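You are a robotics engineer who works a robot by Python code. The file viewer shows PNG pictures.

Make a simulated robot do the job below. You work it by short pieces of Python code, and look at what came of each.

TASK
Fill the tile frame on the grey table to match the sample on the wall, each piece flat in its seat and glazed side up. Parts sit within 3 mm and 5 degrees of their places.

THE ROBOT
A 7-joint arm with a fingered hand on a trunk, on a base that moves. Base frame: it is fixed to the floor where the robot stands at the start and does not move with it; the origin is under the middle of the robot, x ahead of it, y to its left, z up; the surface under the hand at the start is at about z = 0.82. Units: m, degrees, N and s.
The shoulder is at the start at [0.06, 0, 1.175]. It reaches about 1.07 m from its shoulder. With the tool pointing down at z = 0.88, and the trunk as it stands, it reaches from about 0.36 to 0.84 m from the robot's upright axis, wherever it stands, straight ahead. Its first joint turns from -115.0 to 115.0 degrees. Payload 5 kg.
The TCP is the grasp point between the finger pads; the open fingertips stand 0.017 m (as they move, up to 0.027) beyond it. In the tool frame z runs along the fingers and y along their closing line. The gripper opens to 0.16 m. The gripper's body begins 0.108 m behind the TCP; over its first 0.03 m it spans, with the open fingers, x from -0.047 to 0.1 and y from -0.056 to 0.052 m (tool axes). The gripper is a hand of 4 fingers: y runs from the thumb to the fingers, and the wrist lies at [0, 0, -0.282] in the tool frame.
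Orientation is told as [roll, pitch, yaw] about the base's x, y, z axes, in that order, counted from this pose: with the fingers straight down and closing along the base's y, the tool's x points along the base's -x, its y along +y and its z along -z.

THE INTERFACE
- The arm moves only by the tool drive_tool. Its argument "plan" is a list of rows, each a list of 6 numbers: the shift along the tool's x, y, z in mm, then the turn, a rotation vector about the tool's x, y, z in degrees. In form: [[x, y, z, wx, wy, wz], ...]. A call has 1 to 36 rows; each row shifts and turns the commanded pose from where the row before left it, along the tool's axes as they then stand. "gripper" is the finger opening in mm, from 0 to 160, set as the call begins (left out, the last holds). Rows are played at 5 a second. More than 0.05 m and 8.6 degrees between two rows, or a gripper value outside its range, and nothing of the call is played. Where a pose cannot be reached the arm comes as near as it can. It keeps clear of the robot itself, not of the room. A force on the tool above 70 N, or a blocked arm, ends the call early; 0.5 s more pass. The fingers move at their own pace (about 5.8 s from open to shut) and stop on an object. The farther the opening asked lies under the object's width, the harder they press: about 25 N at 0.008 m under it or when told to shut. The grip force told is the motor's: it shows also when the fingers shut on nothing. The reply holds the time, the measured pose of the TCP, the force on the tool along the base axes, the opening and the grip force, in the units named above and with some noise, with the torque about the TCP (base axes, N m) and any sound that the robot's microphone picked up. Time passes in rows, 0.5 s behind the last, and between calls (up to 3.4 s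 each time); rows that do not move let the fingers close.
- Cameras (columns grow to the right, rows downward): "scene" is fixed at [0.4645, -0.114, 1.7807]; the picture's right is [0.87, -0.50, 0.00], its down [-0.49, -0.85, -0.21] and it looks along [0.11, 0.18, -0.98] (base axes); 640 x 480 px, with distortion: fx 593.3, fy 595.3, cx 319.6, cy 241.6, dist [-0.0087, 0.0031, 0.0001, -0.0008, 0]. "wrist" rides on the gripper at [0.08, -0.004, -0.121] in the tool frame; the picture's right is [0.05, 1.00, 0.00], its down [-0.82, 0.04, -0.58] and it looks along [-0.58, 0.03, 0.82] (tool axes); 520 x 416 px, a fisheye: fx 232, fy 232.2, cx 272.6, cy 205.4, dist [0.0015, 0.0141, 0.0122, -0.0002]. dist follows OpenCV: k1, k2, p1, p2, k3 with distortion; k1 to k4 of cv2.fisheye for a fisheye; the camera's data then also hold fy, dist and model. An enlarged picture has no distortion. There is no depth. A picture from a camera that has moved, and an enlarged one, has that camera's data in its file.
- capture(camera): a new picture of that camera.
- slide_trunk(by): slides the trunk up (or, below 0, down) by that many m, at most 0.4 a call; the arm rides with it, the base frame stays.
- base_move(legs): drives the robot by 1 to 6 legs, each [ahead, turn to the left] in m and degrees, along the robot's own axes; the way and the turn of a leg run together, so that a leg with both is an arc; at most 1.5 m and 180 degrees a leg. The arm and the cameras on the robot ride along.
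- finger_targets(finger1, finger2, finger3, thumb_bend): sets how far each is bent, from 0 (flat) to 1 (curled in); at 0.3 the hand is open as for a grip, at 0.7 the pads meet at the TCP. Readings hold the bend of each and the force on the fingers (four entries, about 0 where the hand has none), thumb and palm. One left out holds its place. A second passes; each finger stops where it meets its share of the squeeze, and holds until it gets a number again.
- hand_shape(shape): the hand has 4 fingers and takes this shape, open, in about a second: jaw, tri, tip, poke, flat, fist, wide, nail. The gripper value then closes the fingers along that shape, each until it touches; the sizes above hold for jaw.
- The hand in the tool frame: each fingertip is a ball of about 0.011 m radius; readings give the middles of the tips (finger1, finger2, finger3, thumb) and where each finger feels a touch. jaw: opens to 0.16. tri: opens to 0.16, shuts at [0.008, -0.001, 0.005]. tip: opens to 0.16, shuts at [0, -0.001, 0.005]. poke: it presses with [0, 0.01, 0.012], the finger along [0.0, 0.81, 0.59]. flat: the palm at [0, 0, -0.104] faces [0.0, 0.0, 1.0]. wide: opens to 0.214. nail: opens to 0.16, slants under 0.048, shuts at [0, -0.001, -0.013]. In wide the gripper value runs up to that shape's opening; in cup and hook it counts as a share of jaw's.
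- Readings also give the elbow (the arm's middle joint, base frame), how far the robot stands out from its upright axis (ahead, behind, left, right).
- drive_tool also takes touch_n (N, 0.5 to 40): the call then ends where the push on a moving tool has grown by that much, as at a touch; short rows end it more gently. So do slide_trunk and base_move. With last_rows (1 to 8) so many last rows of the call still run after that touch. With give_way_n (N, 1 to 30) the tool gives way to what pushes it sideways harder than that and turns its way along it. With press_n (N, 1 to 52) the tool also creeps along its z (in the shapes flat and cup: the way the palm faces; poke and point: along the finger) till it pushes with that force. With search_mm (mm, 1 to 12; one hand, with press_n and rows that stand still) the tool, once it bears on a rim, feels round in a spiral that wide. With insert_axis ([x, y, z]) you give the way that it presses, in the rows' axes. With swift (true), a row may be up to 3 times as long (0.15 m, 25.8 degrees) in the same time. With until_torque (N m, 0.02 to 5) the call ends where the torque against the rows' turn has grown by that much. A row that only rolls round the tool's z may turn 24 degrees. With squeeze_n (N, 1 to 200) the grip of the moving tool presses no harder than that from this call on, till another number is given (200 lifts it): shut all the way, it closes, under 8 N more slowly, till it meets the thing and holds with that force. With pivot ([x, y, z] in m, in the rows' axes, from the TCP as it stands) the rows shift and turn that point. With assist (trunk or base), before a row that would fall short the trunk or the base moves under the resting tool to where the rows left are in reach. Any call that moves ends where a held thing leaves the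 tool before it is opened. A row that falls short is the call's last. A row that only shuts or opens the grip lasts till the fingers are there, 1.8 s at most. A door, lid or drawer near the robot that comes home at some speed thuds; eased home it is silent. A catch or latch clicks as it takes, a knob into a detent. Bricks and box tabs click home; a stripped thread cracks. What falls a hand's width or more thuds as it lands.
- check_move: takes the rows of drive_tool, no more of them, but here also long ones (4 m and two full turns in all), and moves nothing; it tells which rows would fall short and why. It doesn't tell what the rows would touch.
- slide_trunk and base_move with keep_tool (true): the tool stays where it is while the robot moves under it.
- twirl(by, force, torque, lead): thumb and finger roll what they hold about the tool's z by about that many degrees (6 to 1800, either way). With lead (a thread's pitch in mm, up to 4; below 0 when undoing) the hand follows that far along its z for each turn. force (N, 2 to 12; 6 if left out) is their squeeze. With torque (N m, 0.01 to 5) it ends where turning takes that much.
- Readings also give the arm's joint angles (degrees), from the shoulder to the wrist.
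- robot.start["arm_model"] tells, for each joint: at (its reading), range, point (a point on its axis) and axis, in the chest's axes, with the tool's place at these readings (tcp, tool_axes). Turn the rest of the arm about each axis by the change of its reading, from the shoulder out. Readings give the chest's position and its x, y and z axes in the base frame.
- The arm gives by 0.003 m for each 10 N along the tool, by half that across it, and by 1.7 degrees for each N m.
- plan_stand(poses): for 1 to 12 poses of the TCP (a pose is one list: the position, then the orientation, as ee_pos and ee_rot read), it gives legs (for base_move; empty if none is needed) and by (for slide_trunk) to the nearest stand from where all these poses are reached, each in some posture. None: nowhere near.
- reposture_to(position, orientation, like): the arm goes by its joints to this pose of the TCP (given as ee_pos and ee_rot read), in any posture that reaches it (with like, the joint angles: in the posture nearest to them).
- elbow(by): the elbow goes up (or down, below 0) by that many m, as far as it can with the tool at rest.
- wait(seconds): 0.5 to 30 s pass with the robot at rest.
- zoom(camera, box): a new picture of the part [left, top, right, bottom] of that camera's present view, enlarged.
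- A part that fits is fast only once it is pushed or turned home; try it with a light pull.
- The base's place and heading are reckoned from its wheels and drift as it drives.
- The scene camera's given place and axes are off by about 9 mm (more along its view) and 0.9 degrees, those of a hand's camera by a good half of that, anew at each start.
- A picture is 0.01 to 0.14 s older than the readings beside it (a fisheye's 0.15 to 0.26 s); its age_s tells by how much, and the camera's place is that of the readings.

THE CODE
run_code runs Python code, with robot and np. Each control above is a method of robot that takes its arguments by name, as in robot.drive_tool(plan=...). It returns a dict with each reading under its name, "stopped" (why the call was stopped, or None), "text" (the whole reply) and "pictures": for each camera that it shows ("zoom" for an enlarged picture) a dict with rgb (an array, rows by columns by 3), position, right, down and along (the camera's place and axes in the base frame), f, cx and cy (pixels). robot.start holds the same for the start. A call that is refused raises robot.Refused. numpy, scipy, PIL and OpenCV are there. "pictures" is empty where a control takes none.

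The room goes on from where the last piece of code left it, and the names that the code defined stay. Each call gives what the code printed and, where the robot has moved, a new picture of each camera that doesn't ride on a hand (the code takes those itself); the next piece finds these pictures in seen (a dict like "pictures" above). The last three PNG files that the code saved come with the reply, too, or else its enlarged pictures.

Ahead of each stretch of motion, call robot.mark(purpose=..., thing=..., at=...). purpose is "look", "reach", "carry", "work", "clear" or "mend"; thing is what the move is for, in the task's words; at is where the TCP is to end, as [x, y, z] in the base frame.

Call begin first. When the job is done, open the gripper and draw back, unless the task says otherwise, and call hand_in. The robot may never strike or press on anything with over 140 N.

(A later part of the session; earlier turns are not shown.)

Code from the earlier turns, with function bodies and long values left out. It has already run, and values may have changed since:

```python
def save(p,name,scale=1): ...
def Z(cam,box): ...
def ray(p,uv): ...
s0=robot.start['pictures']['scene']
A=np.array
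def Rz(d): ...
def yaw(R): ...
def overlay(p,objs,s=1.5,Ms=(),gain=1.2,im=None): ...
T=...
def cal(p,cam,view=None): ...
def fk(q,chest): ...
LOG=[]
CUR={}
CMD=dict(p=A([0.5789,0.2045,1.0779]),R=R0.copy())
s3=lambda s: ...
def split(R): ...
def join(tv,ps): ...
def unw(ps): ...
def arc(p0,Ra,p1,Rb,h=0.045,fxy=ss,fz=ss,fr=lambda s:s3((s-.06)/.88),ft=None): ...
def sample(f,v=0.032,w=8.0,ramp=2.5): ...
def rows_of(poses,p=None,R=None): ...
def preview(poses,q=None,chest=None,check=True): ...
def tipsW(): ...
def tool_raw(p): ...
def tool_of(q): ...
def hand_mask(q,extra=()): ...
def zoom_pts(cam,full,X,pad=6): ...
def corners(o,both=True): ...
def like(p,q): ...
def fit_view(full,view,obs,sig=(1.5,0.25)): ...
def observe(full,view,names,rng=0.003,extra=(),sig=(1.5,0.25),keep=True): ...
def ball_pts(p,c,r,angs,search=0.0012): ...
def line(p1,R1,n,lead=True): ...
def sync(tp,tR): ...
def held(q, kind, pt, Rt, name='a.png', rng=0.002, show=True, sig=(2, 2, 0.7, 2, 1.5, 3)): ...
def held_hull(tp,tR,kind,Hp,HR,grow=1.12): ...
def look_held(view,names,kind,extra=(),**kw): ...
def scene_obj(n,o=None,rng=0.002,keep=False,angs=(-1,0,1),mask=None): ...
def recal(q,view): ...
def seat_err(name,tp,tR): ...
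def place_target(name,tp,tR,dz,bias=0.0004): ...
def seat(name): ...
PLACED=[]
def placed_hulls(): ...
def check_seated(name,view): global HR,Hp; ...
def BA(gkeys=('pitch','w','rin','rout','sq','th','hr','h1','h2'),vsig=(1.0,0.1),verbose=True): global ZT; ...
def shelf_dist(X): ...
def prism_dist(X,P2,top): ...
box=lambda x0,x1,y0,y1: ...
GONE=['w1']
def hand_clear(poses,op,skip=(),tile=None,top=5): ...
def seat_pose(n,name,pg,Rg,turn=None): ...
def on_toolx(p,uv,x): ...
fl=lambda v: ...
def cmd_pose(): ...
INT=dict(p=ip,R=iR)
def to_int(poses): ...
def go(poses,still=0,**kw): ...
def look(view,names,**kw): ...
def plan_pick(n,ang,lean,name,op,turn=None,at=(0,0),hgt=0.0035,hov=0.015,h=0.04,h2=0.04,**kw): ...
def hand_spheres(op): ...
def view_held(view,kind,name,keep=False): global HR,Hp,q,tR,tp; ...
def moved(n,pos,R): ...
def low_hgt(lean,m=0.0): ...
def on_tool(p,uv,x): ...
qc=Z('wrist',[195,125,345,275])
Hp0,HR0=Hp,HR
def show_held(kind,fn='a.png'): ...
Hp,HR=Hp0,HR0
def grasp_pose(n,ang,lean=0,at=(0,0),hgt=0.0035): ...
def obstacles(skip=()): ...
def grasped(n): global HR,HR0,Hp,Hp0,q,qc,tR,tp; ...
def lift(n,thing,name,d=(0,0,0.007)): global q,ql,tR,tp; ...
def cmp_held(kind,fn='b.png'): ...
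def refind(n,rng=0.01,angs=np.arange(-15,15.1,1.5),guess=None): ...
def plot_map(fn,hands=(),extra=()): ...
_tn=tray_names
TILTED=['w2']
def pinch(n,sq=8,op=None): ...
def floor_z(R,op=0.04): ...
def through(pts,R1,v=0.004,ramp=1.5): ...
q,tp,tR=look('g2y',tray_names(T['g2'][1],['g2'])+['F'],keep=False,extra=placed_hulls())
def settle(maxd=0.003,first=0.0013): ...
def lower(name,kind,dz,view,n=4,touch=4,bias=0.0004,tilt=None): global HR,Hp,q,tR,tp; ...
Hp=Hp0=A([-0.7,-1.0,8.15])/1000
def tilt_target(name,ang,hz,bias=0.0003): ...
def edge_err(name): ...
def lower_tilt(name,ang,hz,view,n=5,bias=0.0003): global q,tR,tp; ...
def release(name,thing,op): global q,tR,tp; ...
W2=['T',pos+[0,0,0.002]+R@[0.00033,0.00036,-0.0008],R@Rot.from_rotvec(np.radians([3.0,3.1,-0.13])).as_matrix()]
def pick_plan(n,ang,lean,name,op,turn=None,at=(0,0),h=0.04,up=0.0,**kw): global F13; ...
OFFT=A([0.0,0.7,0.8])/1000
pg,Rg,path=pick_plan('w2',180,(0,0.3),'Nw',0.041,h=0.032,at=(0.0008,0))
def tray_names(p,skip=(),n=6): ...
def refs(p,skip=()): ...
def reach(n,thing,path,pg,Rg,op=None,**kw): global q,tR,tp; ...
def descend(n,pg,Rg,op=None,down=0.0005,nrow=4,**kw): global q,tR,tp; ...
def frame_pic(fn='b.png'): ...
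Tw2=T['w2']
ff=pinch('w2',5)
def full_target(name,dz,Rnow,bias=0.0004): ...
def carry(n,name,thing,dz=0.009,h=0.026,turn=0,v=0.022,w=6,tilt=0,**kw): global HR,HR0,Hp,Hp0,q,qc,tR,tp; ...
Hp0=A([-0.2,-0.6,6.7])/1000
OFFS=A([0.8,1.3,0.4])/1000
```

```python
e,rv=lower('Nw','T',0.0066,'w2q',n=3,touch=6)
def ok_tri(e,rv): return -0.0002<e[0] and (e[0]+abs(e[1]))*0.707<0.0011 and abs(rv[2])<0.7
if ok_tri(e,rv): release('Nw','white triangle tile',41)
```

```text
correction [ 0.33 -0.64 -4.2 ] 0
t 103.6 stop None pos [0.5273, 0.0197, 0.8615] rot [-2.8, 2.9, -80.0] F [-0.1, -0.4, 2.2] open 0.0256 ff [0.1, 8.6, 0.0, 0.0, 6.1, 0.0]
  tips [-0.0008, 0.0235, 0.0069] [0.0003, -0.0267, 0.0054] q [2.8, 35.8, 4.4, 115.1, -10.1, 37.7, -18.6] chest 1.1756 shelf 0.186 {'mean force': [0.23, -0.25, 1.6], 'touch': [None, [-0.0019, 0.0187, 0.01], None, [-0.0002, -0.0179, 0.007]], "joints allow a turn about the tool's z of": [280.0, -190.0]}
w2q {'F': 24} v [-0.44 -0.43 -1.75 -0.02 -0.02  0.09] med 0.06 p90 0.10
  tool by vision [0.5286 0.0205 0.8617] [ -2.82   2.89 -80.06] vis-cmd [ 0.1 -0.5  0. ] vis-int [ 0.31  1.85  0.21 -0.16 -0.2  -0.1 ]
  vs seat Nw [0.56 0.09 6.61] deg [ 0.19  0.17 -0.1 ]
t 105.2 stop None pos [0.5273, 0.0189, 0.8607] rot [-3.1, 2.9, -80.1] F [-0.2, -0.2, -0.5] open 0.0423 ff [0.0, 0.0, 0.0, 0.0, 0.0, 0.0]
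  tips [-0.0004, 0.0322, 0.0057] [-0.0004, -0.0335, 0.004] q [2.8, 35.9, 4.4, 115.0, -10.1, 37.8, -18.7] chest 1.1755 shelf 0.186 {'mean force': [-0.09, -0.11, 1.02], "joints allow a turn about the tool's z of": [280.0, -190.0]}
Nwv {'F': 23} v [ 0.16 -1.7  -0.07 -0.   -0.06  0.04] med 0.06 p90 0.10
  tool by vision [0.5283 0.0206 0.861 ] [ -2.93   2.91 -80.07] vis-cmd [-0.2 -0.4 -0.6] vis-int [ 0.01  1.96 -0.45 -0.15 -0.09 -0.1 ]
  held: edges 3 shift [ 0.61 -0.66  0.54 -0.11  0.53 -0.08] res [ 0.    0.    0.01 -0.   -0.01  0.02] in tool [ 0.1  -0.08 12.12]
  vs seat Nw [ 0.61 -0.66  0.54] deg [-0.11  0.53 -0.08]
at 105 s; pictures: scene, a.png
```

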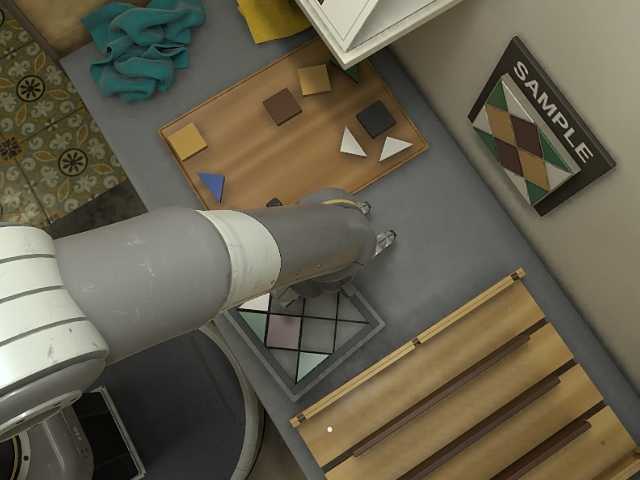

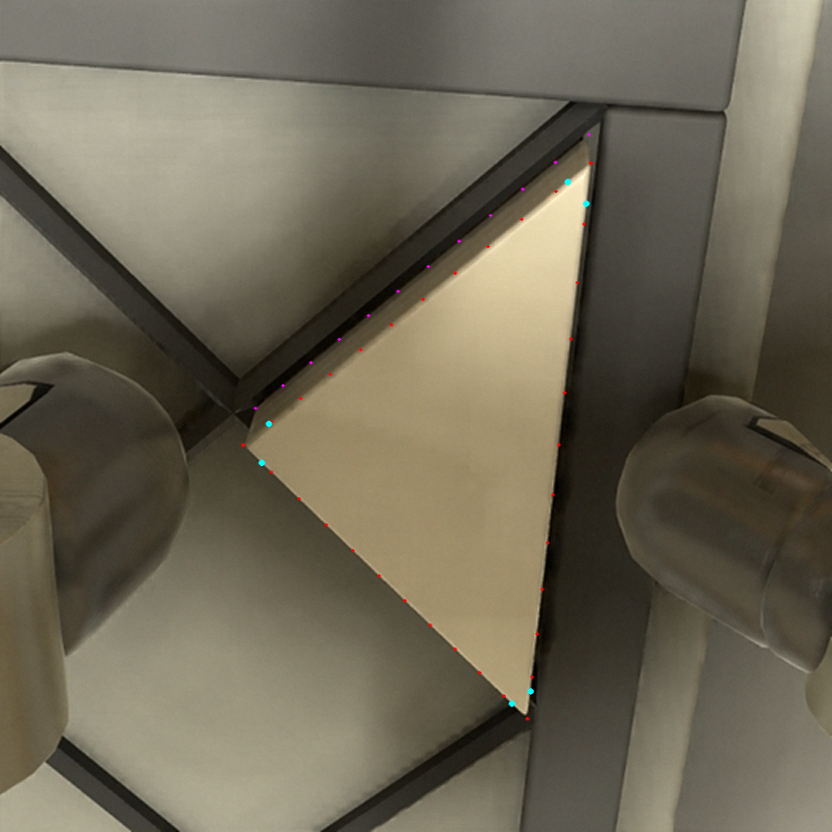

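```python
pg,Rg,path=pick_plan('g1',180,(0,0.3),'Ne',0.042,h=0.034,up=0.0042,at=(-0.001,0))
reach('g1','green triangle tile',path,pg,Rg); frame_pic()
u=-T['g1'][2][:,0]; zf0=floor_z(Rg)
sync([tp[0],tp[1],(INT['p'][2]+OFFT[2])*0.6+tp[2]*0.4],INT['R'])
d=(pg-tp)[:2]; a=A([*(tp[:2]+d*0.75),zf0+0.0042]); b=a+u*0.0225; c=A([b[0],b[1],zf0-0.0008])
path=through([a,b,c],Rg,v=0.005); hand_clear(path,0.042,['g1'])
r=go(path,still=2)
q,tp,tR=look('g1y',refs(T['g1'][1],['g1']),keep=False,extra=placed_hulls())
refind('g1',guess=(T['g1'][1]+u*0.019,T['g1'][2])); print('apex in tool',(tR.T@(corners(T['g1'])[0]-tp)*1000).round(2))
```

```text
grasp [0.4531 0.1586 0.8492] [  0.3   0.  -85. ]
9 rows; shelf min 0.168 end 0.198 q [-21.  30.   1. 126.  -9.  27.  12.]
every row is in reach
fingertips at the last pose, as now bent (base frame): [[0.574, 0.199, 0.877], [0.485, 0.161, 0.857], [0.58, 0.139, 0.878], [0.42, 0.155, 0.858]]
  clear: g1 13.5(th@7), rimN 16.5(th@7), Nw 17.8(f2n@0), tray 18.4(f2n@7), frame 21.7(f2n@0)
  clear: rimN 3.3(th@0), tray 4.6(f2n@0), g1 4.6(th@0), rimR 21.4(f13@0), blue 43.2(f2@0)
place [ 0.5426 -0.0534  0.8598] [  0.3   0.  -80.2]
11 rows; shelf min 0.182 end 0.239 q [  9.  35.   3. 115. -12.  35. -23.]
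  clear: Nw 10.8(tile@7), frame 12.0(tile@7), Ws 32.3(thn@2), rimR 32.7(tile@0), tray 36.5(tile@0)
  clear: frame 3.9(thn@0), Nw 34.1(f2@0), Es 36.4(thn2@0), S 36.4(thn2@0), rack 60.7(f13@0)
t 107.7 stop None pos [0.4526, 0.1589, 0.8631] rot [-0.1, 0.2, -84.7] F [0.6, -0.9, 0.1] open 0.0418 ff [0.0, 0.0, 0.0, 0.0, 0.1, 0.0]
  tips [-0.0005, 0.0309, 0.006] [-0.0004, -0.0335, 0.004] q [-20.4, 30.4, 1.6, 126.0, -8.9, 27.3, 11.5] chest 1.1755 shelf 0.197 {'mean force': [-0.17, -0.13, -0.31], "joints allow a turn about the tool's z of": [250.0, -230.0]}
g1h63 {'g1': 2, 'blue': 2, 'b2': 2, 'w3': 3, 'F': 21} v [ 0.67  0.9   0.08 -0.06 -0.04  0.04] med 0.06 p90 0.26
  tool by vision [0.4539 0.1591 0.8628] [  0.03   0.08 -84.81] vis-cmd [ 0.8  0.5 -0.2] vis-int [0.8  1.23 0.55 0.05 0.28 0.14]
  hover error mm [ 0.8  0.5 13.6]
  clear: tray -0.8(thn@9), rimN -0.0(thn@5), rimR 20.1(f13@9), blue 33.6(th@9), frame 50.2(f13@3)
t 110.2 stop None pos [0.4744, 0.159, 0.8445] rot [-0.1, 0.2, -84.7] F [0.3, 0.2, 2.9] open 0.0422 ff [0.0, 0.7, 0.0, 0.1, 1.4, 0.1]
  tips [-0.0005, 0.0309, 0.006] [-0.0004, -0.0343, 0.0042] q [-19.4, 34.5, 1.6, 122.2, -8.9, 27.0, 10.6] chest 1.1756 shelf 0.179 {'mean force': [-0.6, 0.85, 1.99], 'touch': [None, [-0.001, 0.0299, 0.0178], None, [-0.0015, -0.0359, 0.0171]], "joints allow a turn about the tool's z of": [240.0, -220.0]}
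g1y {'blue': 3, 'b2': 2, 'w3': 3, 'w4': 3, 'F': 11} v [ 0.99  0.16 -0.11 -0.06 -0.09  0.02] med 0.07 p90 0.16
  tool by vision [0.4749 0.1589 0.8448] [ -0.04   0.11 -84.8 ] vis-cmd [-0.8 -1.8  0.6] vis-int [-0.04 -0.55  1.34  0.08  0.34  0.15]
  held: edges 3 shift [-0.25  0.06  0.   -0.03 -0.05 -0.85] res [ 0.1  -0.09 -0.14  0.12  0.08 -0.08] in tool [ 0.61 -5.11  7.03]
g1 now [0.4697 0.1591 0.8378] -177.3
apex in tool [  1.32 -21.44   7.05]
at 110 s; pictures: scene, b.png, a.png
```

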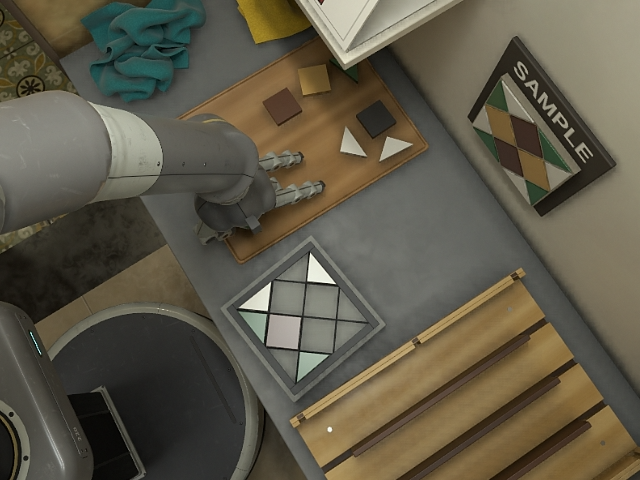

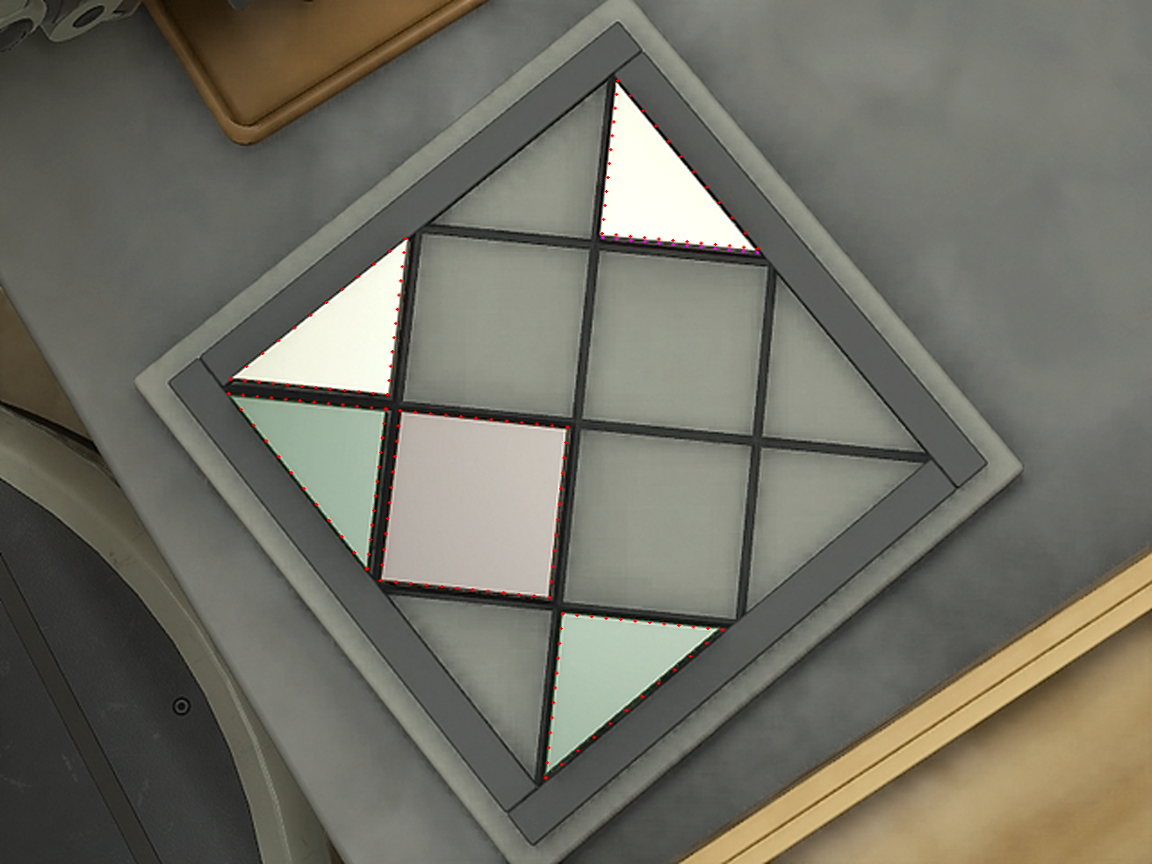

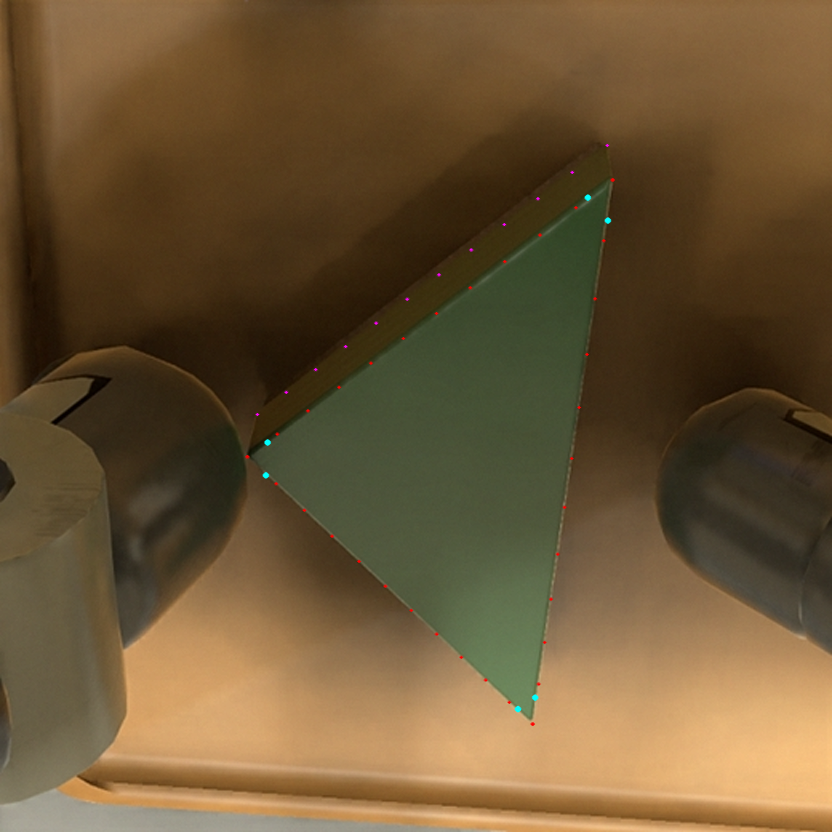

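```python
def recentre(n,ang,lean,dzc=0.0002,at=(0,0)):
    pg,Rg=grasp_pose(n,ang,lean,at,0); sync(tp,INT['R']); print('  recentre',((pg-tp)[:2]*1000).round(1)); return go(line(A([pg[0],pg[1],tp[2]+dzc]),Rg,2))
recentre('g1',180,(0,0.3))
ff=pinch('g1',5)
if ff[1]>3 and ff[4]>3: lift('g1','green triangle tile','Ne',d=(0,0,0.008))
```

```text
recentre [-4.6  0.2]
t 111.1 stop None pos [0.47, 0.1586, 0.8452] rot [0.1, -0.2, -87.4] F [1.0, -1.3, 4.7] open 0.0399 ff [0.0, 0.0, 0.0, 0.1, 3.8, 0.1]
  tips [-0.0005, 0.0309, 0.006] [0.0008, -0.0318, 0.0037] q [-20.7, 34.2, 0.7, 122.9, -8.1, 26.4, 13.1] chest 1.1756 shelf 0.184 {'touch': [None, None, None, [0.0022, -0.0363, 0.0189]], "joints allow a turn about the tool's z of": [240.0, -230.0]}
t 112.6 stop None pos [0.47, 0.1582, 0.8454] rot [-0.1, -0.1, -87.5] F [-1.3, -0.6, 5.2] open 0.0269 ff [0.0, 5.6, 0.0, 0.1, 9.9, 0.0]
  tips [0.0006, 0.0249, 0.0062] [-0.0004, -0.0265, 0.0043] q [-20.6, 34.2, 0.8, 122.9, -8.1, 26.7, 13.0] chest 1.1756 shelf 0.185 {'mean force': [-0.78, -0.57, 5.02], 'touch': [None, [0.0003, 0.0165, 0.007], None, [0.001, -0.0226, 0.0118]], "joints allow a turn about the tool's z of": [240.0, -230.0]}
[0.19, 0.63, 0.18, 0.63] 5.1
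g1c {'blue': 2, 'w3': 3, 'w4': 3, 'F': 13} v [ 0.26 -0.12  1.04 -0.04  0.03  0.13] med 0.05 p90 0.10
  tool by vision [0.4703 0.1595 0.8449] [ -0.01  -0.1  -87.48] vis-cmd [ 0.   0.4 -0.1] vis-int [-0.03 -0.13  1.23 -0.11  0.3  -0.18]
  held: edges 3 shift [-0.04 -0.23 -0.02 -0.04 -0.04 -0.02] res [ 0.05 -0.12 -0.18  0.06  0.05 -0.1 ] in tool [-0.18 -0.55  7.14]
t 113.7 stop None pos [0.472, 0.1591, 0.8522] rot [0.2, -0.1, -87.3] F [1.8, 0.3, 0.5] open 0.0266 ff [0.0, 5.9, 0.1, 0.0, 5.5, 0.0]
  tips [0.0006, 0.0249, 0.0062] [-0.0004, -0.0265, 0.0043] q [-20.7, 33.3, 0.7, 122.9, -8.3, 27.4, 12.9] chest 1.1755 shelf 0.182 {'mean force': [0.13, 0.15, -0.34], 'touch': [None, [-0.0009, 0.0175, 0.0062], None, [0.0, -0.0164, 0.0076]], "joints allow a turn about the tool's z of": [240.0, -230.0]}
[0.22, 0.63, 0.23, 0.63]
g1l {'blue': 2, 'b2': 2, 'w3': 3, 'w4': 3} v [-0.18  1.5  -0.73 -0.03 -0.26 -0.  ] med 0.07 p90 0.12
  tool by vision [0.4718 0.1605 0.853 ] [  0.07  -0.11 -87.45] vis-cmd [1.5 1.  0.1] vis-int [ 1.49  0.84  1.34 -0.12  0.23 -0.15]
  held: edges 3 shift [-0.32  0.09 -0.51  0.   -1.29 -0.2 ] res [-0.01 -0.01 -0.03  0.01  0.03 -0.05] in tool [-0.27 -0.24  7.65]
at 114 s; pictures: scene, a.png, b.png
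```

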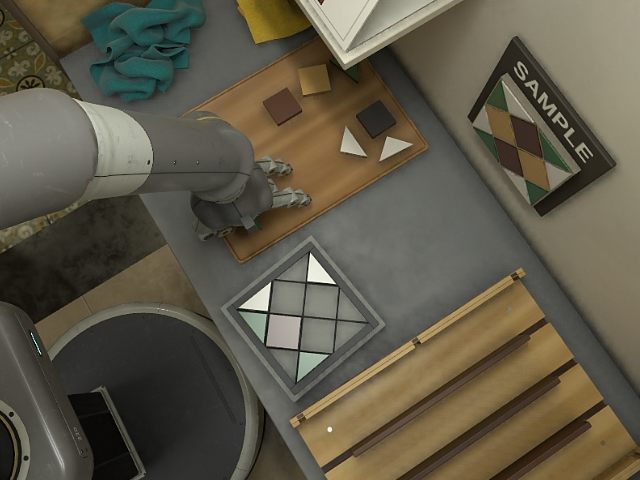

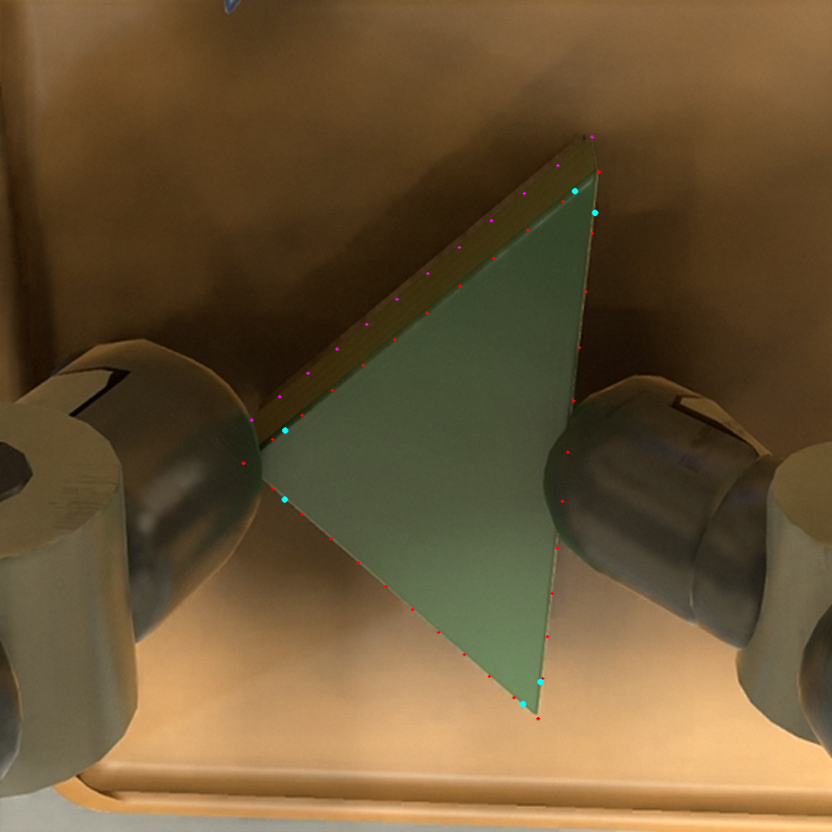

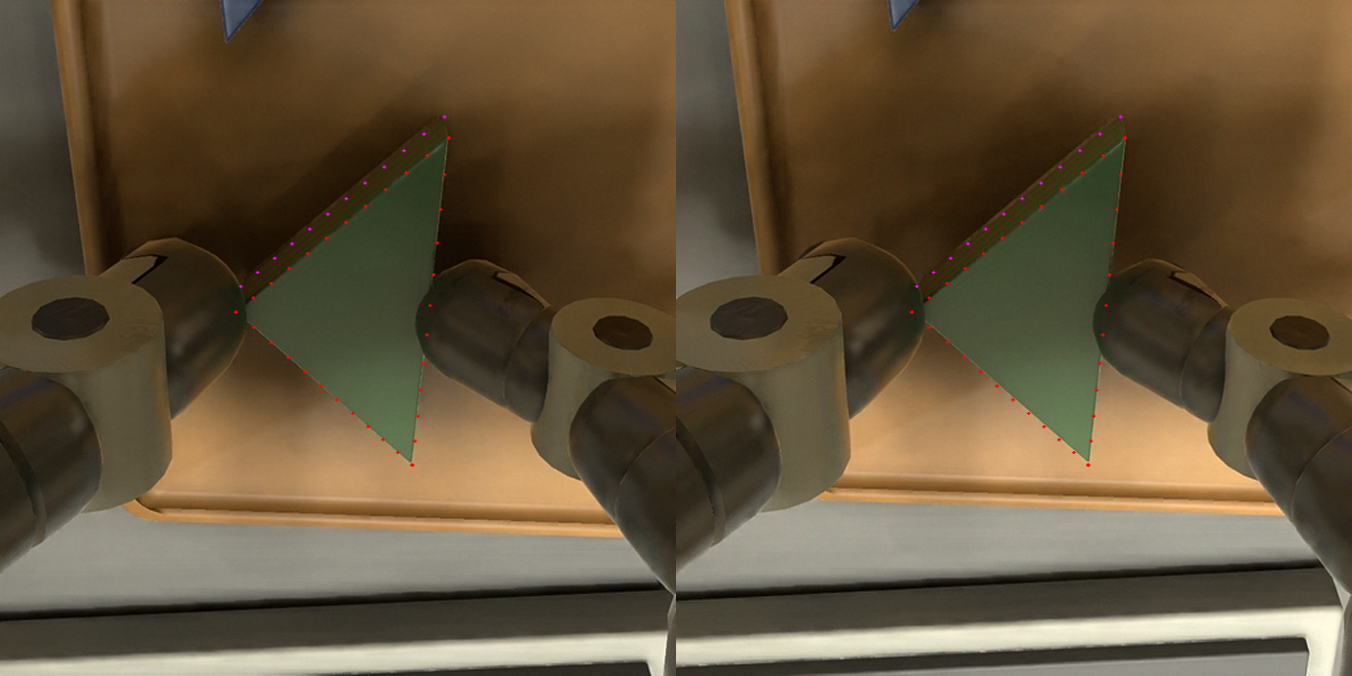

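```python
Hp0=Hp0+A([0.15,0.3,0.2])/1000; OFFS=A([0.2,2.1,0.3])/1000
carry('g1','Ne','green triangle tile',dz=0.008,h=0.026)
e,rv=lower('Ne','T',0.0046,'g1q',n=2,touch=6)
if ok_tri(e,rv): release('Ne','green triangle tile',41)
```

```text
15 rows; shelf min 0.170 end 0.239 q [  9.  35.   3. 115. -12.  34. -22.]
  clear: frame 3.7(tile@12), Nw 9.8(tile@10), Ws 20.4(thn@4), rimR 23.2(tile@0), tray 26.5(tile@0)
t 117.4 stop None pos [0.5405, -0.0547, 0.8621] rot [0.1, -0.2, -80.6] F [0.4, 0.3, 0.4] open 0.0266 ff [0.0, 5.8, 0.0, 0.0, 5.7, 0.0]
  tips [0.0006, 0.0249, 0.0062] [-0.0004, -0.0265, 0.0043] q [8.6, 35.2, 2.6, 115.4, -12.1, 33.8, -21.5] chest 1.1755 shelf 0.240 {'mean force': [-0.04, 0.26, -0.48], 'touch': [None, [0.0004, 0.0169, 0.0067], None, [0.0002, -0.017, 0.0074]], "joints allow a turn about the tool's z of": [280.0, -180.0]}
[0.22, 0.63, 0.23, 0.63] [[0.0298, 0.1016, 0.0021], [0.0006, 0.0249, 0.0062], [-0.0292, 0.0981, 0.0016], [-0.0004, -0.0265, 0.0043]]
g1p68 {'F': 24} v [ 1.01 -0.98 -1.42 -0.08  0.12  0.01] med 0.07 p90 0.34
  tool by vision [ 0.5414 -0.0524  0.8639] [  0.27  -0.18 -80.67] vis-cmd [0.5 1.3 0.1] vis-int [ 0.66  3.37  0.42 -0.01 -0.24 -0.32]
  held: edges 3 shift [-0.05  0.11  0.05  0.34 -0.19  0.08] res [-0.    0.01 -0.02  0.03  0.05 -0.04] in tool [-0.14 -0.2   7.29]
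  vs seat Ne [-0.3  -1.17  8.12] deg [ 0.05  0.23 -0.32]
  bottom corners vs seat [[-0.3, -1.2, 8.1], [-0.2, -1.1, 8.2], [-0.5, -1.1, 8.2]]
  correction [-0.31 -0.8  -3.52] 0
t 118.6 stop None pos [0.5394, -0.0558, 0.8603] rot [0.1, -0.2, -80.6] F [0.3, 0.4, -0.2] open 0.0266 ff [0.1, 5.9, 0.0, 0.1, 5.6, 0.0]
  tips [0.0006, 0.0249, 0.0062] [-0.0004, -0.0265, 0.0043] q [8.7, 35.7, 2.6, 115.3, -12.0, 33.4, -21.5] chest 1.1755 shelf 0.241 {'mean force': [-0.12, 0.0, 0.03], 'touch': [None, [-0.0007, 0.0175, 0.0061], None, [-0.0009, -0.0165, 0.0071]], "joints allow a turn about the tool's z of": [280.0, -190.0]}
g1q {'F': 24} v [ 1.58 -0.86  0.38 -0.04  0.13  0.02] med 0.07 p90 0.31
  tool by vision [ 0.5417 -0.0537  0.8604] [  0.26  -0.2  -80.66] vis-cmd [ 0.6 -0.5  0. ] vis-int [ 1.28  2.84  0.47 -0.03 -0.23 -0.31]
  vs seat Ne [-0.38  0.2   4.65] deg [ 0.07  0.23 -0.31]
at 119 s; pictures: scene, b.png, a.png
```

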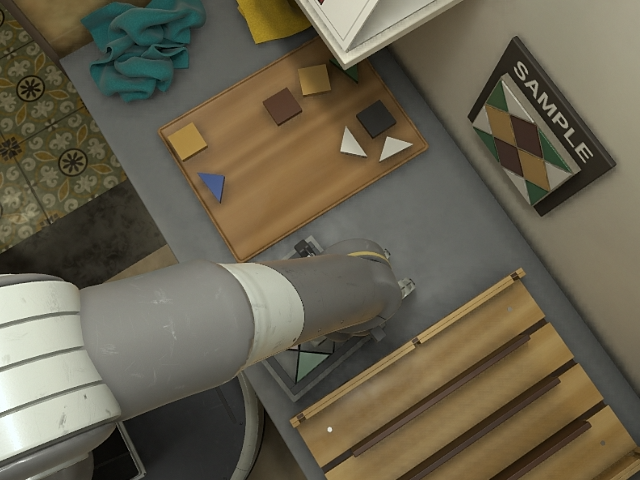

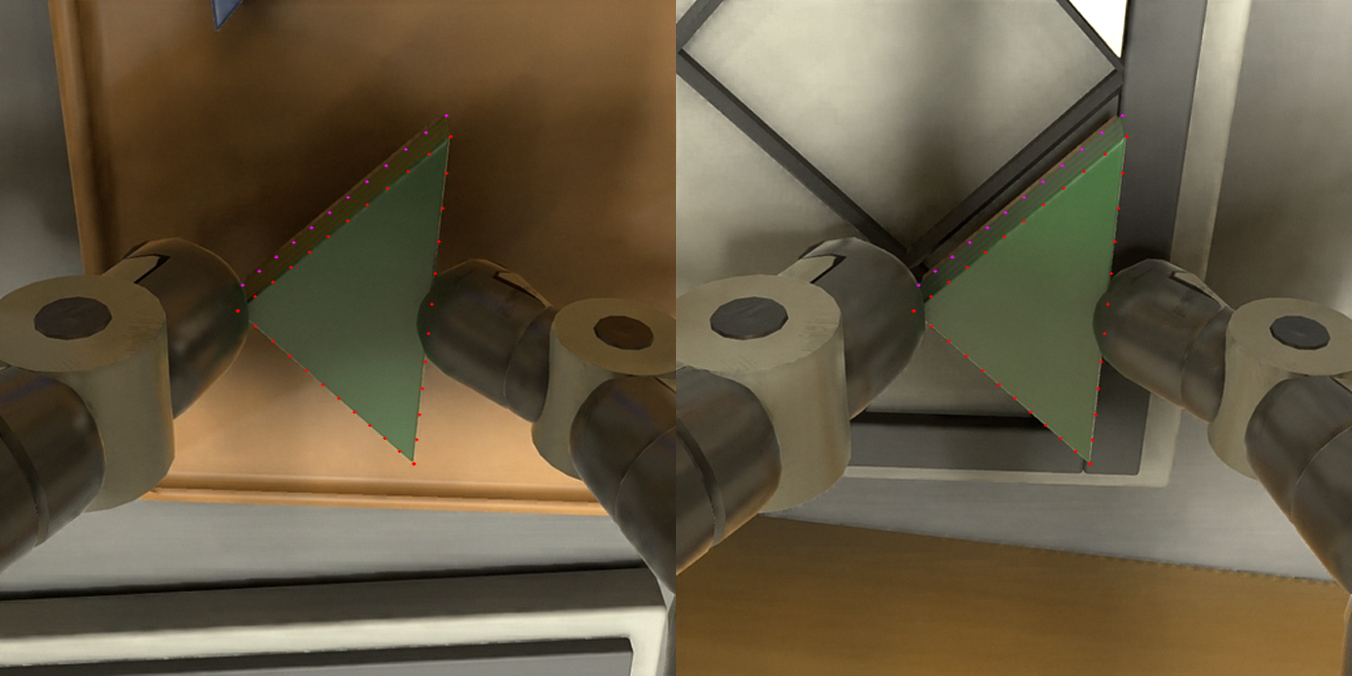

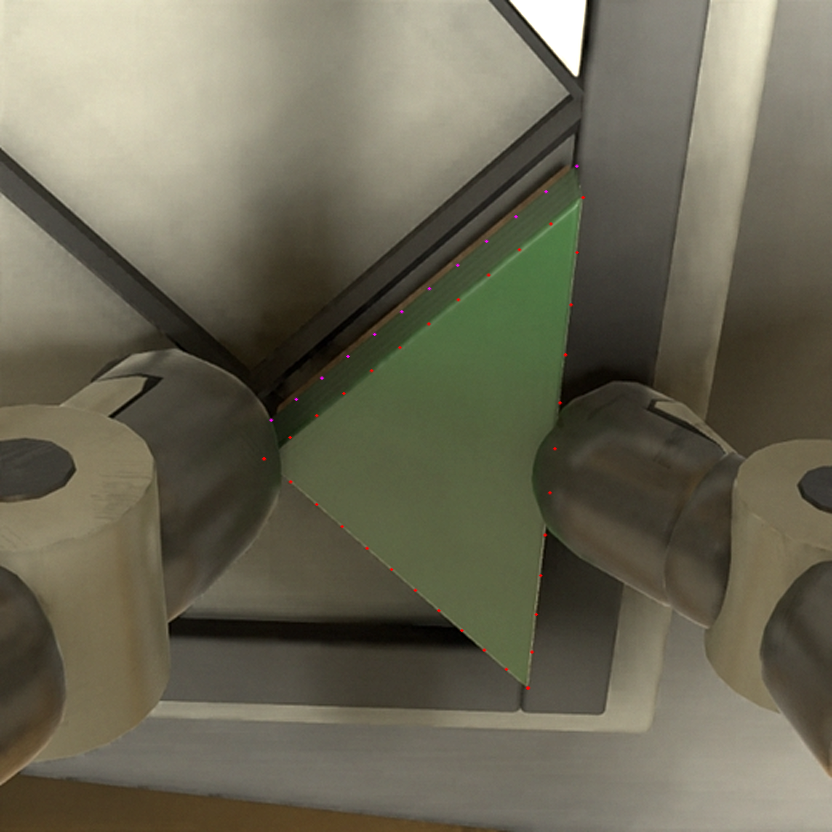

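```python
sync(tp,INT['R']); go(line(tp+seat('Ne')[1]@[0.0007,0,-0.0003],INT['R'],1),still=2)
q,tp,tR=look_held('g1r',['F'],'T',extra=placed_hulls(),keep=False); e,rv=seat_err('Ne',tp,tR)
if ok_tri(e,rv): release('Ne','green triangle tile',41)
save(cal(Z('scene',[290,215,430,320]),'scene'),'b.png',1.5)
```

```text
t 119.3 stop None pos [0.5389, -0.0556, 0.8592] rot [0.2, -0.2, -80.6] F [-0.6, 0.2, -0.5] open 0.0266 ff [0.1, 6.2, 0.0, 0.0, 5.6, 0.1]
  tips [0.0006, 0.0249, 0.0062] [-0.0004, -0.0265, 0.0043] q [8.6, 35.6, 2.6, 115.6, -12.0, 33.2, -21.3] chest 1.1755 shelf 0.241 {'mean force': [-0.23, -0.14, 0.19], 'touch': [None, [0.0006, 0.0174, 0.0088], None, [0.0006, -0.0178, 0.0068]], "joints allow a turn about the tool's z of": [280.0, -190.0]}
g1r {'F': 24} v [ 0.54 -0.25 -1.73 -0.09  0.04  0.11] med 0.05 p90 0.30
  tool by vision [ 0.5405 -0.053   0.8603] [  0.26  -0.2  -80.68] vis-cmd [-0.5  0.8  0.2] vis-int [ 0.76  3.65  0.64 -0.03 -0.24 -0.32]
  vs seat Ne [ 0.7  -0.69  4.52] deg [ 0.07  0.23 -0.32]
t 120.9 stop None pos [0.5388, -0.0556, 0.8591] rot [0.1, -0.2, -80.6] F [-0.8, -0.2, -0.6] open 0.0419 ff [0.0, 0.1, 0.0, 0.1, 0.1, 0.0]
  tips [0.0007, 0.031, 0.0057] [-0.0008, -0.0327, 0.0036] q [8.6, 35.6, 2.6, 115.5, -12.0, 33.3, -21.4] chest 1.1755 shelf 0.241 {'mean force': [-0.08, -0.09, 0.05], "joints allow a turn about the tool's z of": [280.0, -190.0]}
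Nev {'F': 24} v [ 0.51 -0.31 -1.73 -0.08  0.03  0.11] med 0.07 p90 0.31
  tool by vision [ 0.5404 -0.053   0.8601] [  0.24  -0.2  -80.67] vis-cmd [-0.6  0.9  0. ] vis-int [ 0.68  3.69  0.49 -0.02 -0.21 -0.32]
  held: edges 3 shift [-0.13  0.61 -0.54  0.74 -0.57  0.32] res [-0.01  0.   -0.01  0.    0.01 -0.02] in tool [-1.36  0.64 12.26]
  vs seat Ne [-0.13  0.61 -0.54] deg [ 0.74 -0.57  0.32]
at 121 s; pictures: scene, a.png, b.png
```

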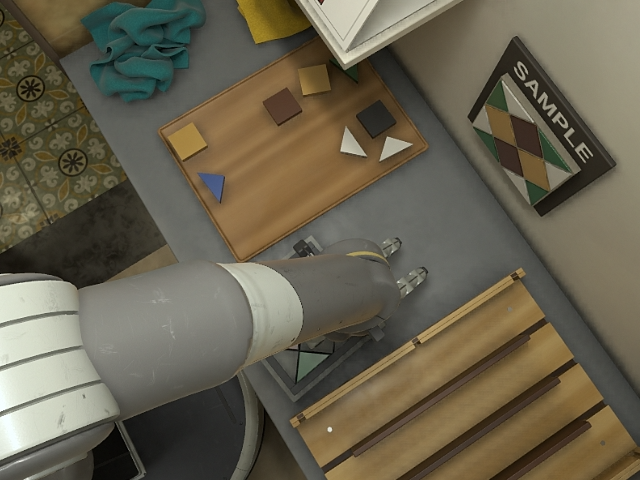

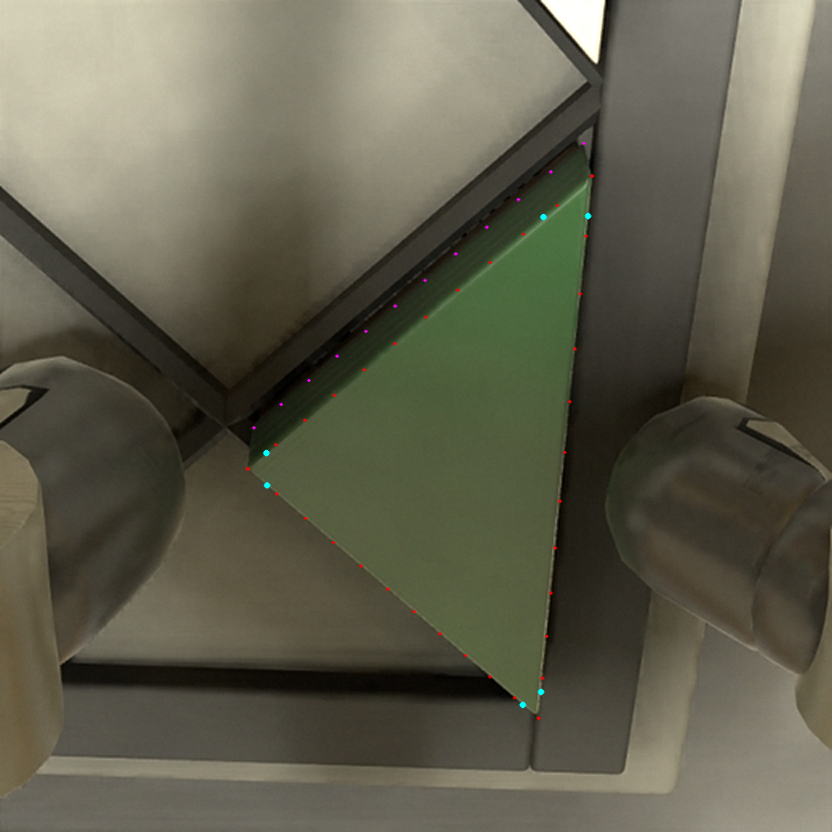

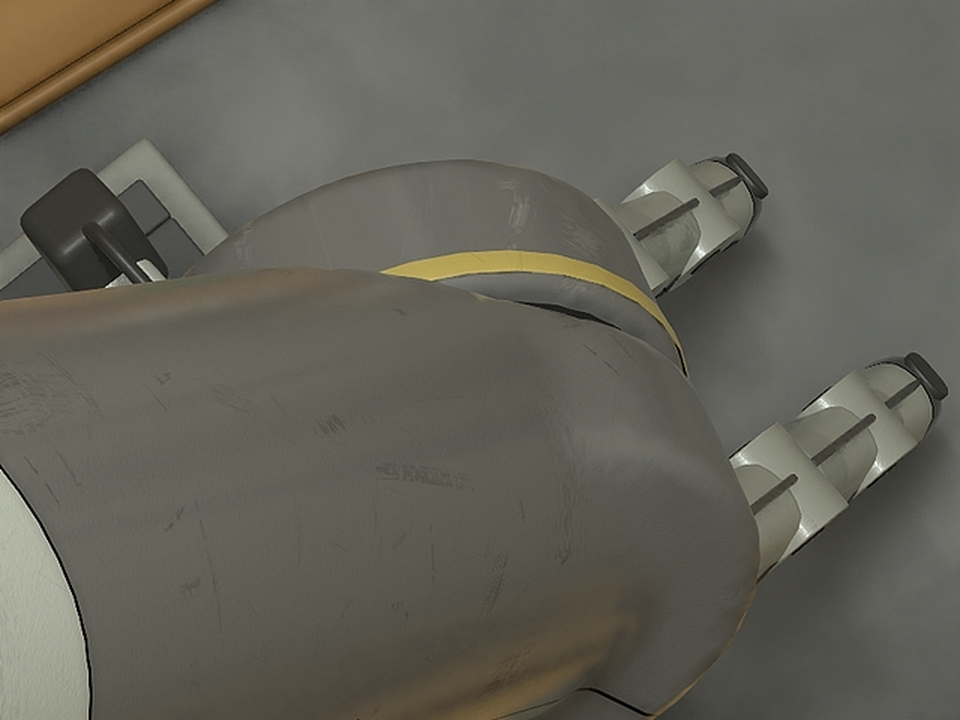

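```python
pz=cal(Z('scene',[290,215,430,320]),'scene'); P,ax,tc,Rt=fk(CUR['joint angles'],A(CUR['chest position']))
def dist_ray(uv,X):
    d=ray(pz,uv)[0]; return np.linalg.norm(np.cross(np.atleast_2d(X)-pz['position'],d),axis=1).min()
s=np.linspace(0,1,100)[:,None]; FA=P[3]+(P[5]-P[3])*s
for uv in [(10,298),(300,268),(520,251),(650,295),(690,380),(745,490),(757,570),(720,670),(660,715)]: print(uv,'to wrist %.3f'%dist_ray(A(uv)/1.5,P[5]),'to forearm axis %.3f'%dist_ray(A(uv)/1.5,FA))
for n in ('o1','b2','o2','w3','w4','blue','black'): scene_obj(n)
pg,Rg,path=pick_plan('o1',180,(0,0.3),'W',0.058,turn=-38,h=0.034,up=0.0042,at=(-0.001,0))
plot_map('c.png',[(pg,Rg,0.058)])
```

```text
(10, 298) to wrist 0.075 to forearm axis 0.041
(300, 268) to wrist 0.042 to forearm axis 0.039
(520, 251) to wrist 0.040 to forearm axis 0.040
(650, 295) to wrist 0.045 to forearm axis 0.045
(690, 380) to wrist 0.042 to forearm axis 0.042
(745, 490) to wrist 0.047 to forearm axis 0.047
(757, 570) to wrist 0.050 to forearm axis 0.050
(720, 670) to wrist 0.051 to forearm axis 0.051
(660, 715) to wrist 0.048 to forearm axis 0.048
  scene o1 4 d mm [ 0.09 -0.05  0.  ] dyaw 0.03
  scene b2 4 d mm [0.19 0.07 0.  ] dyaw 0.11
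  scene o2 4 d mm [0.19 0.05 0.  ] dyaw 0.04
  scene w3 3 d mm [0.22 0.06 0.  ] dyaw 0.02
  scene w4 3 d mm [ 0.13 -0.01  0.  ] dyaw 0.02
  scene blue 3 d mm [0.1  0.02 0.  ] dyaw 0.02
  scene black 4 d mm [0.24 0.11 0.  ] dyaw 0.02
grasp [0.4507 0.3248 0.8492] [ 0.3  0.  93.5]
27 rows; shelf min 0.154 end 0.190 q [-73.  46. -41. 110.  33.  49. 167.]
every row is in reach
fingertips at the last pose, as now bent (base frame): [[0.329, 0.286, 0.878], [0.42, 0.322, 0.857], [0.326, 0.346, 0.877], [0.484, 0.326, 0.858]]
  clear: o1 13.3(th@25), rimN 15.4(f2n@25), frame 16.7(thn@0), tray 18.0(thn@25), Ne 19.0(f2@0)
  clear: rimN 3.7(f2@0), tray 4.2(thn@0), o1 4.4(th@0), rimL 36.3(th@0), blue 50.9(f2@0)
place [0.4707 0.0119 0.8599] [ 0.3  0.  54.8]
44 rows; shelf min 0.186 end 0.231 q [  25.   32.   29.  128.  -42.   32. -122.]
  clear: Ws 5.9(tile@40), S 6.1(tile@40), Nw 7.3(tile@40), Sw 7.4(tile@40), frame 12.0(tile@40)
  clear: Ws -3.4(f2n@0), frame 3.9(thn@0), Sw 17.1(f13@0), Nw 17.9(th@0), S 19.6(th@0)
at 121 s; pictures: scene, c.png
```

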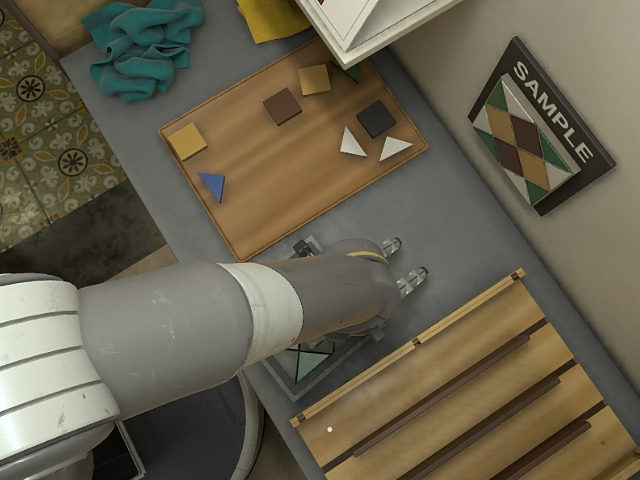

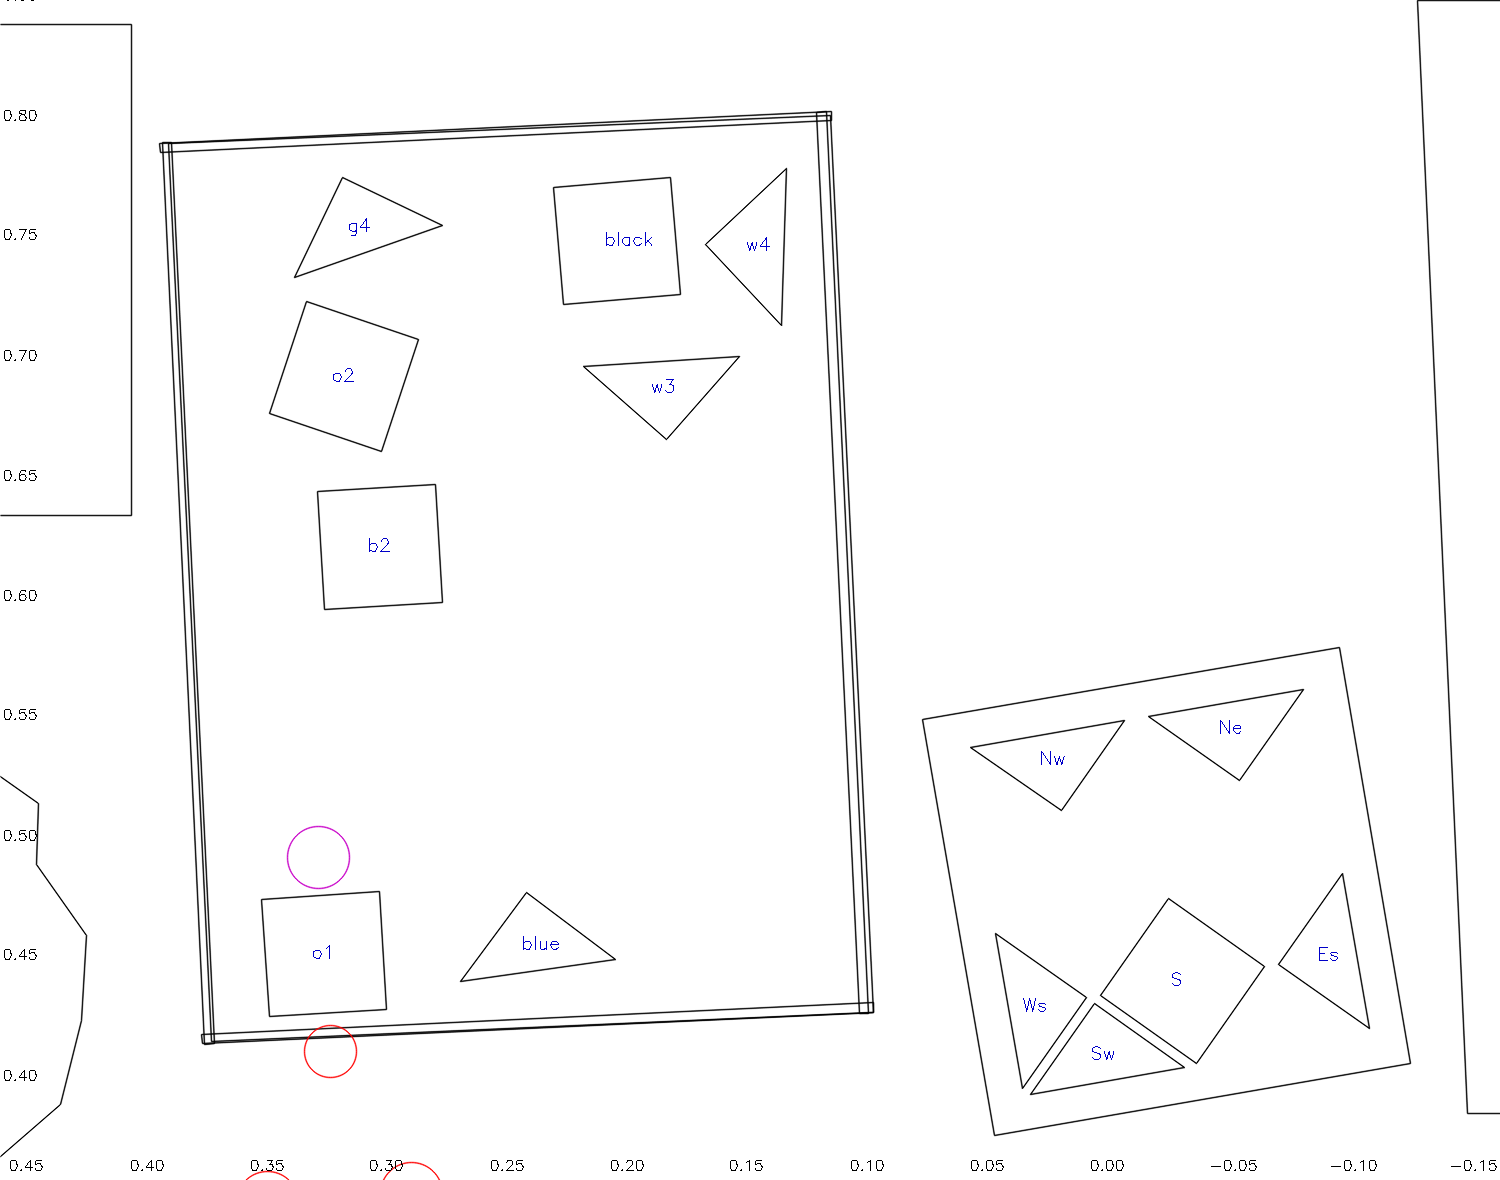

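```python
def unw(ps): return (ps+240)%360-240
OFFT=A([0.0,0.0,0.9])/1000
pg,Rg,path=pick_plan('o1',180,(0,0.3),'W',0.057,turn=-38,h=0.034,up=0.0042,at=(0,0),fr=lambda s:s3((s-.04)/.92),fxy=s3)
reach('o1','ochre square tile',path,pg,Rg,op=57); frame_pic()
def push_in(n,pg,Rg,u,dist,op):
    global q,tp,tR
    zf0=floor_z(Rg); sync([tp[0],tp[1],(INT['p'][2]+OFFT[2])*0.6+tp[2]*0.4],INT['R'])
    d=(pg-tp)[:2]; a=A([*(tp[:2]+d*0.8),zf0+0.0042]); b=a+u*dist; c=A([b[0],b[1],zf0-0.0006])
    path=through([a,b,c],Rg,v=0.005); hand_clear(path,op,[n]); r=go(path,still=2)
    q,tp,tR=look(n+'y',refs(T[n][1],[n]),keep=False,extra=placed_hulls())
    refind(n,guess=(T[n][1]+u*(dist-0.004),T[n][2])); return r
r=push_in('o1',pg,Rg,T['o1'][2][:,0],0.0175,0.057)
```

```text
grasp [0.4517 0.3249 0.8492] [ 0.3  0.  93.5]
26 rows; shelf min 0.154 end 0.189 q [  -8.   45.   39.  110.  -55.   47. -122.]
every row is in reach
fingertips at the last pose, as now bent (base frame): [[0.33, 0.287, 0.878], [0.421, 0.323, 0.856], [0.326, 0.347, 0.877], [0.485, 0.327, 0.858]]
  clear: o1 13.3(f2@24), rimN 14.9(f2n@24), frame 15.0(thn@0), Ne 17.1(f2@0), S 18.0(thn@1)
  clear: rimN 3.1(f2@0), tray 4.2(thn@0), o1 4.6(f2@0), rimL 36.3(th@0), blue 50.3(f2@0)
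place [0.4715 0.0113 0.8599] [ 0.3  0.  54.8]
14 rows; shelf min 0.185 end 0.231 q [  27.   33.   32.  128.  -44.   33. -120.]
  clear: Ws 5.8(tile@10), S 6.0(tile@10), Nw 7.2(tile@10), Sw 7.3(tile@10), frame 11.8(tile@10)
  clear: Ws -3.4(f2n@0), frame 3.9(thn@0), Sw 16.2(f13@0), Nw 17.9(th@0), S 19.8(th@0)
t 126.8 stop None pos [0.4519, 0.3245, 0.8621] rot [0.1, 0.1, 93.7] F [0.4, 0.6, 0.2] open 0.0572 ff [0.1, 0.0, 0.1, 0.0, 0.0, 0.1]
  tips [0.0003, 0.0393, 0.0071] [0.0001, -0.0413, 0.0033] q [-8.6, 45.1, 38.4, 110.4, -55.1, 46.7, -122.4] chest 1.1755 shelf 0.190 {'mean force': [0.3, 0.49, -0.15], "joints allow a turn about the tool's z of": [360.0, -50.0]}
o1h72 {'o1': 4, 'blue': 3, 'b2': 4, 'o2': 4} v [ 2.45 -0.55 -0.94  0.16  0.04  0.03] med 0.08 p90 0.23
  tool by vision [0.4511 0.3238 0.8622] [ 0.25  0.32 93.62] vis-cmd [-0.7 -1.  -0.8] vis-int [-0.68 -1.04  0.06 -0.32 -0.07  0.09]
  hover error mm [-0.7 -1.  13. ]
  clear: tray -0.6(thn@8), rimN 0.4(f2n@4), rimL 35.0(th@8), blue 45.2(f2@8), b2 66.9(thdip@8)
t 129.1 stop None pos [0.4707, 0.3262, 0.844] rot [0.4, 0.0, 93.6] F [0.0, 0.1, 2.0] open 0.0579 ff [0.1, 2.6, 0.0, 0.0, 0.1, 0.0]
  tips [0.0002, 0.039, 0.0056] [0.0001, -0.0413, 0.0033] q [-9.1, 48.4, 37.0, 106.9, -56.0, 46.9, -123.9] chest 1.1756 shelf 0.174 {'mean force': [-0.64, 0.3, 2.31], 'touch': [None, [0.0001, 0.0378, 0.0177], None, None], "joints allow a turn about the tool's z of": [360.0, -50.0]}
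o1y {'blue': 3, 'b2': 4, 'o2': 4} v [ 1.8   0.24 -1.38  0.06  0.09 -0.07] med 0.07 p90 0.18
  tool by vision [0.4701 0.3256 0.845 ] [ 0.47  0.21 93.61] vis-cmd [ 1.  -0.1  0.6] vis-int [ 0.33 -1.16  1.17 -0.22  0.16  0.08]
  held: edges 4 shift [-0.03  0.33  0.13  0.06 -0.    0.11] res [ 0.01  0.07  0.13  0.05  0.1  -0.03  0.02  0.27] in tool [-1.52  4.01  7.1 ]
o1 now [0.4659 0.3268 0.8378] 5.1
at 129 s; pictures: scene, b.png, a.png
```

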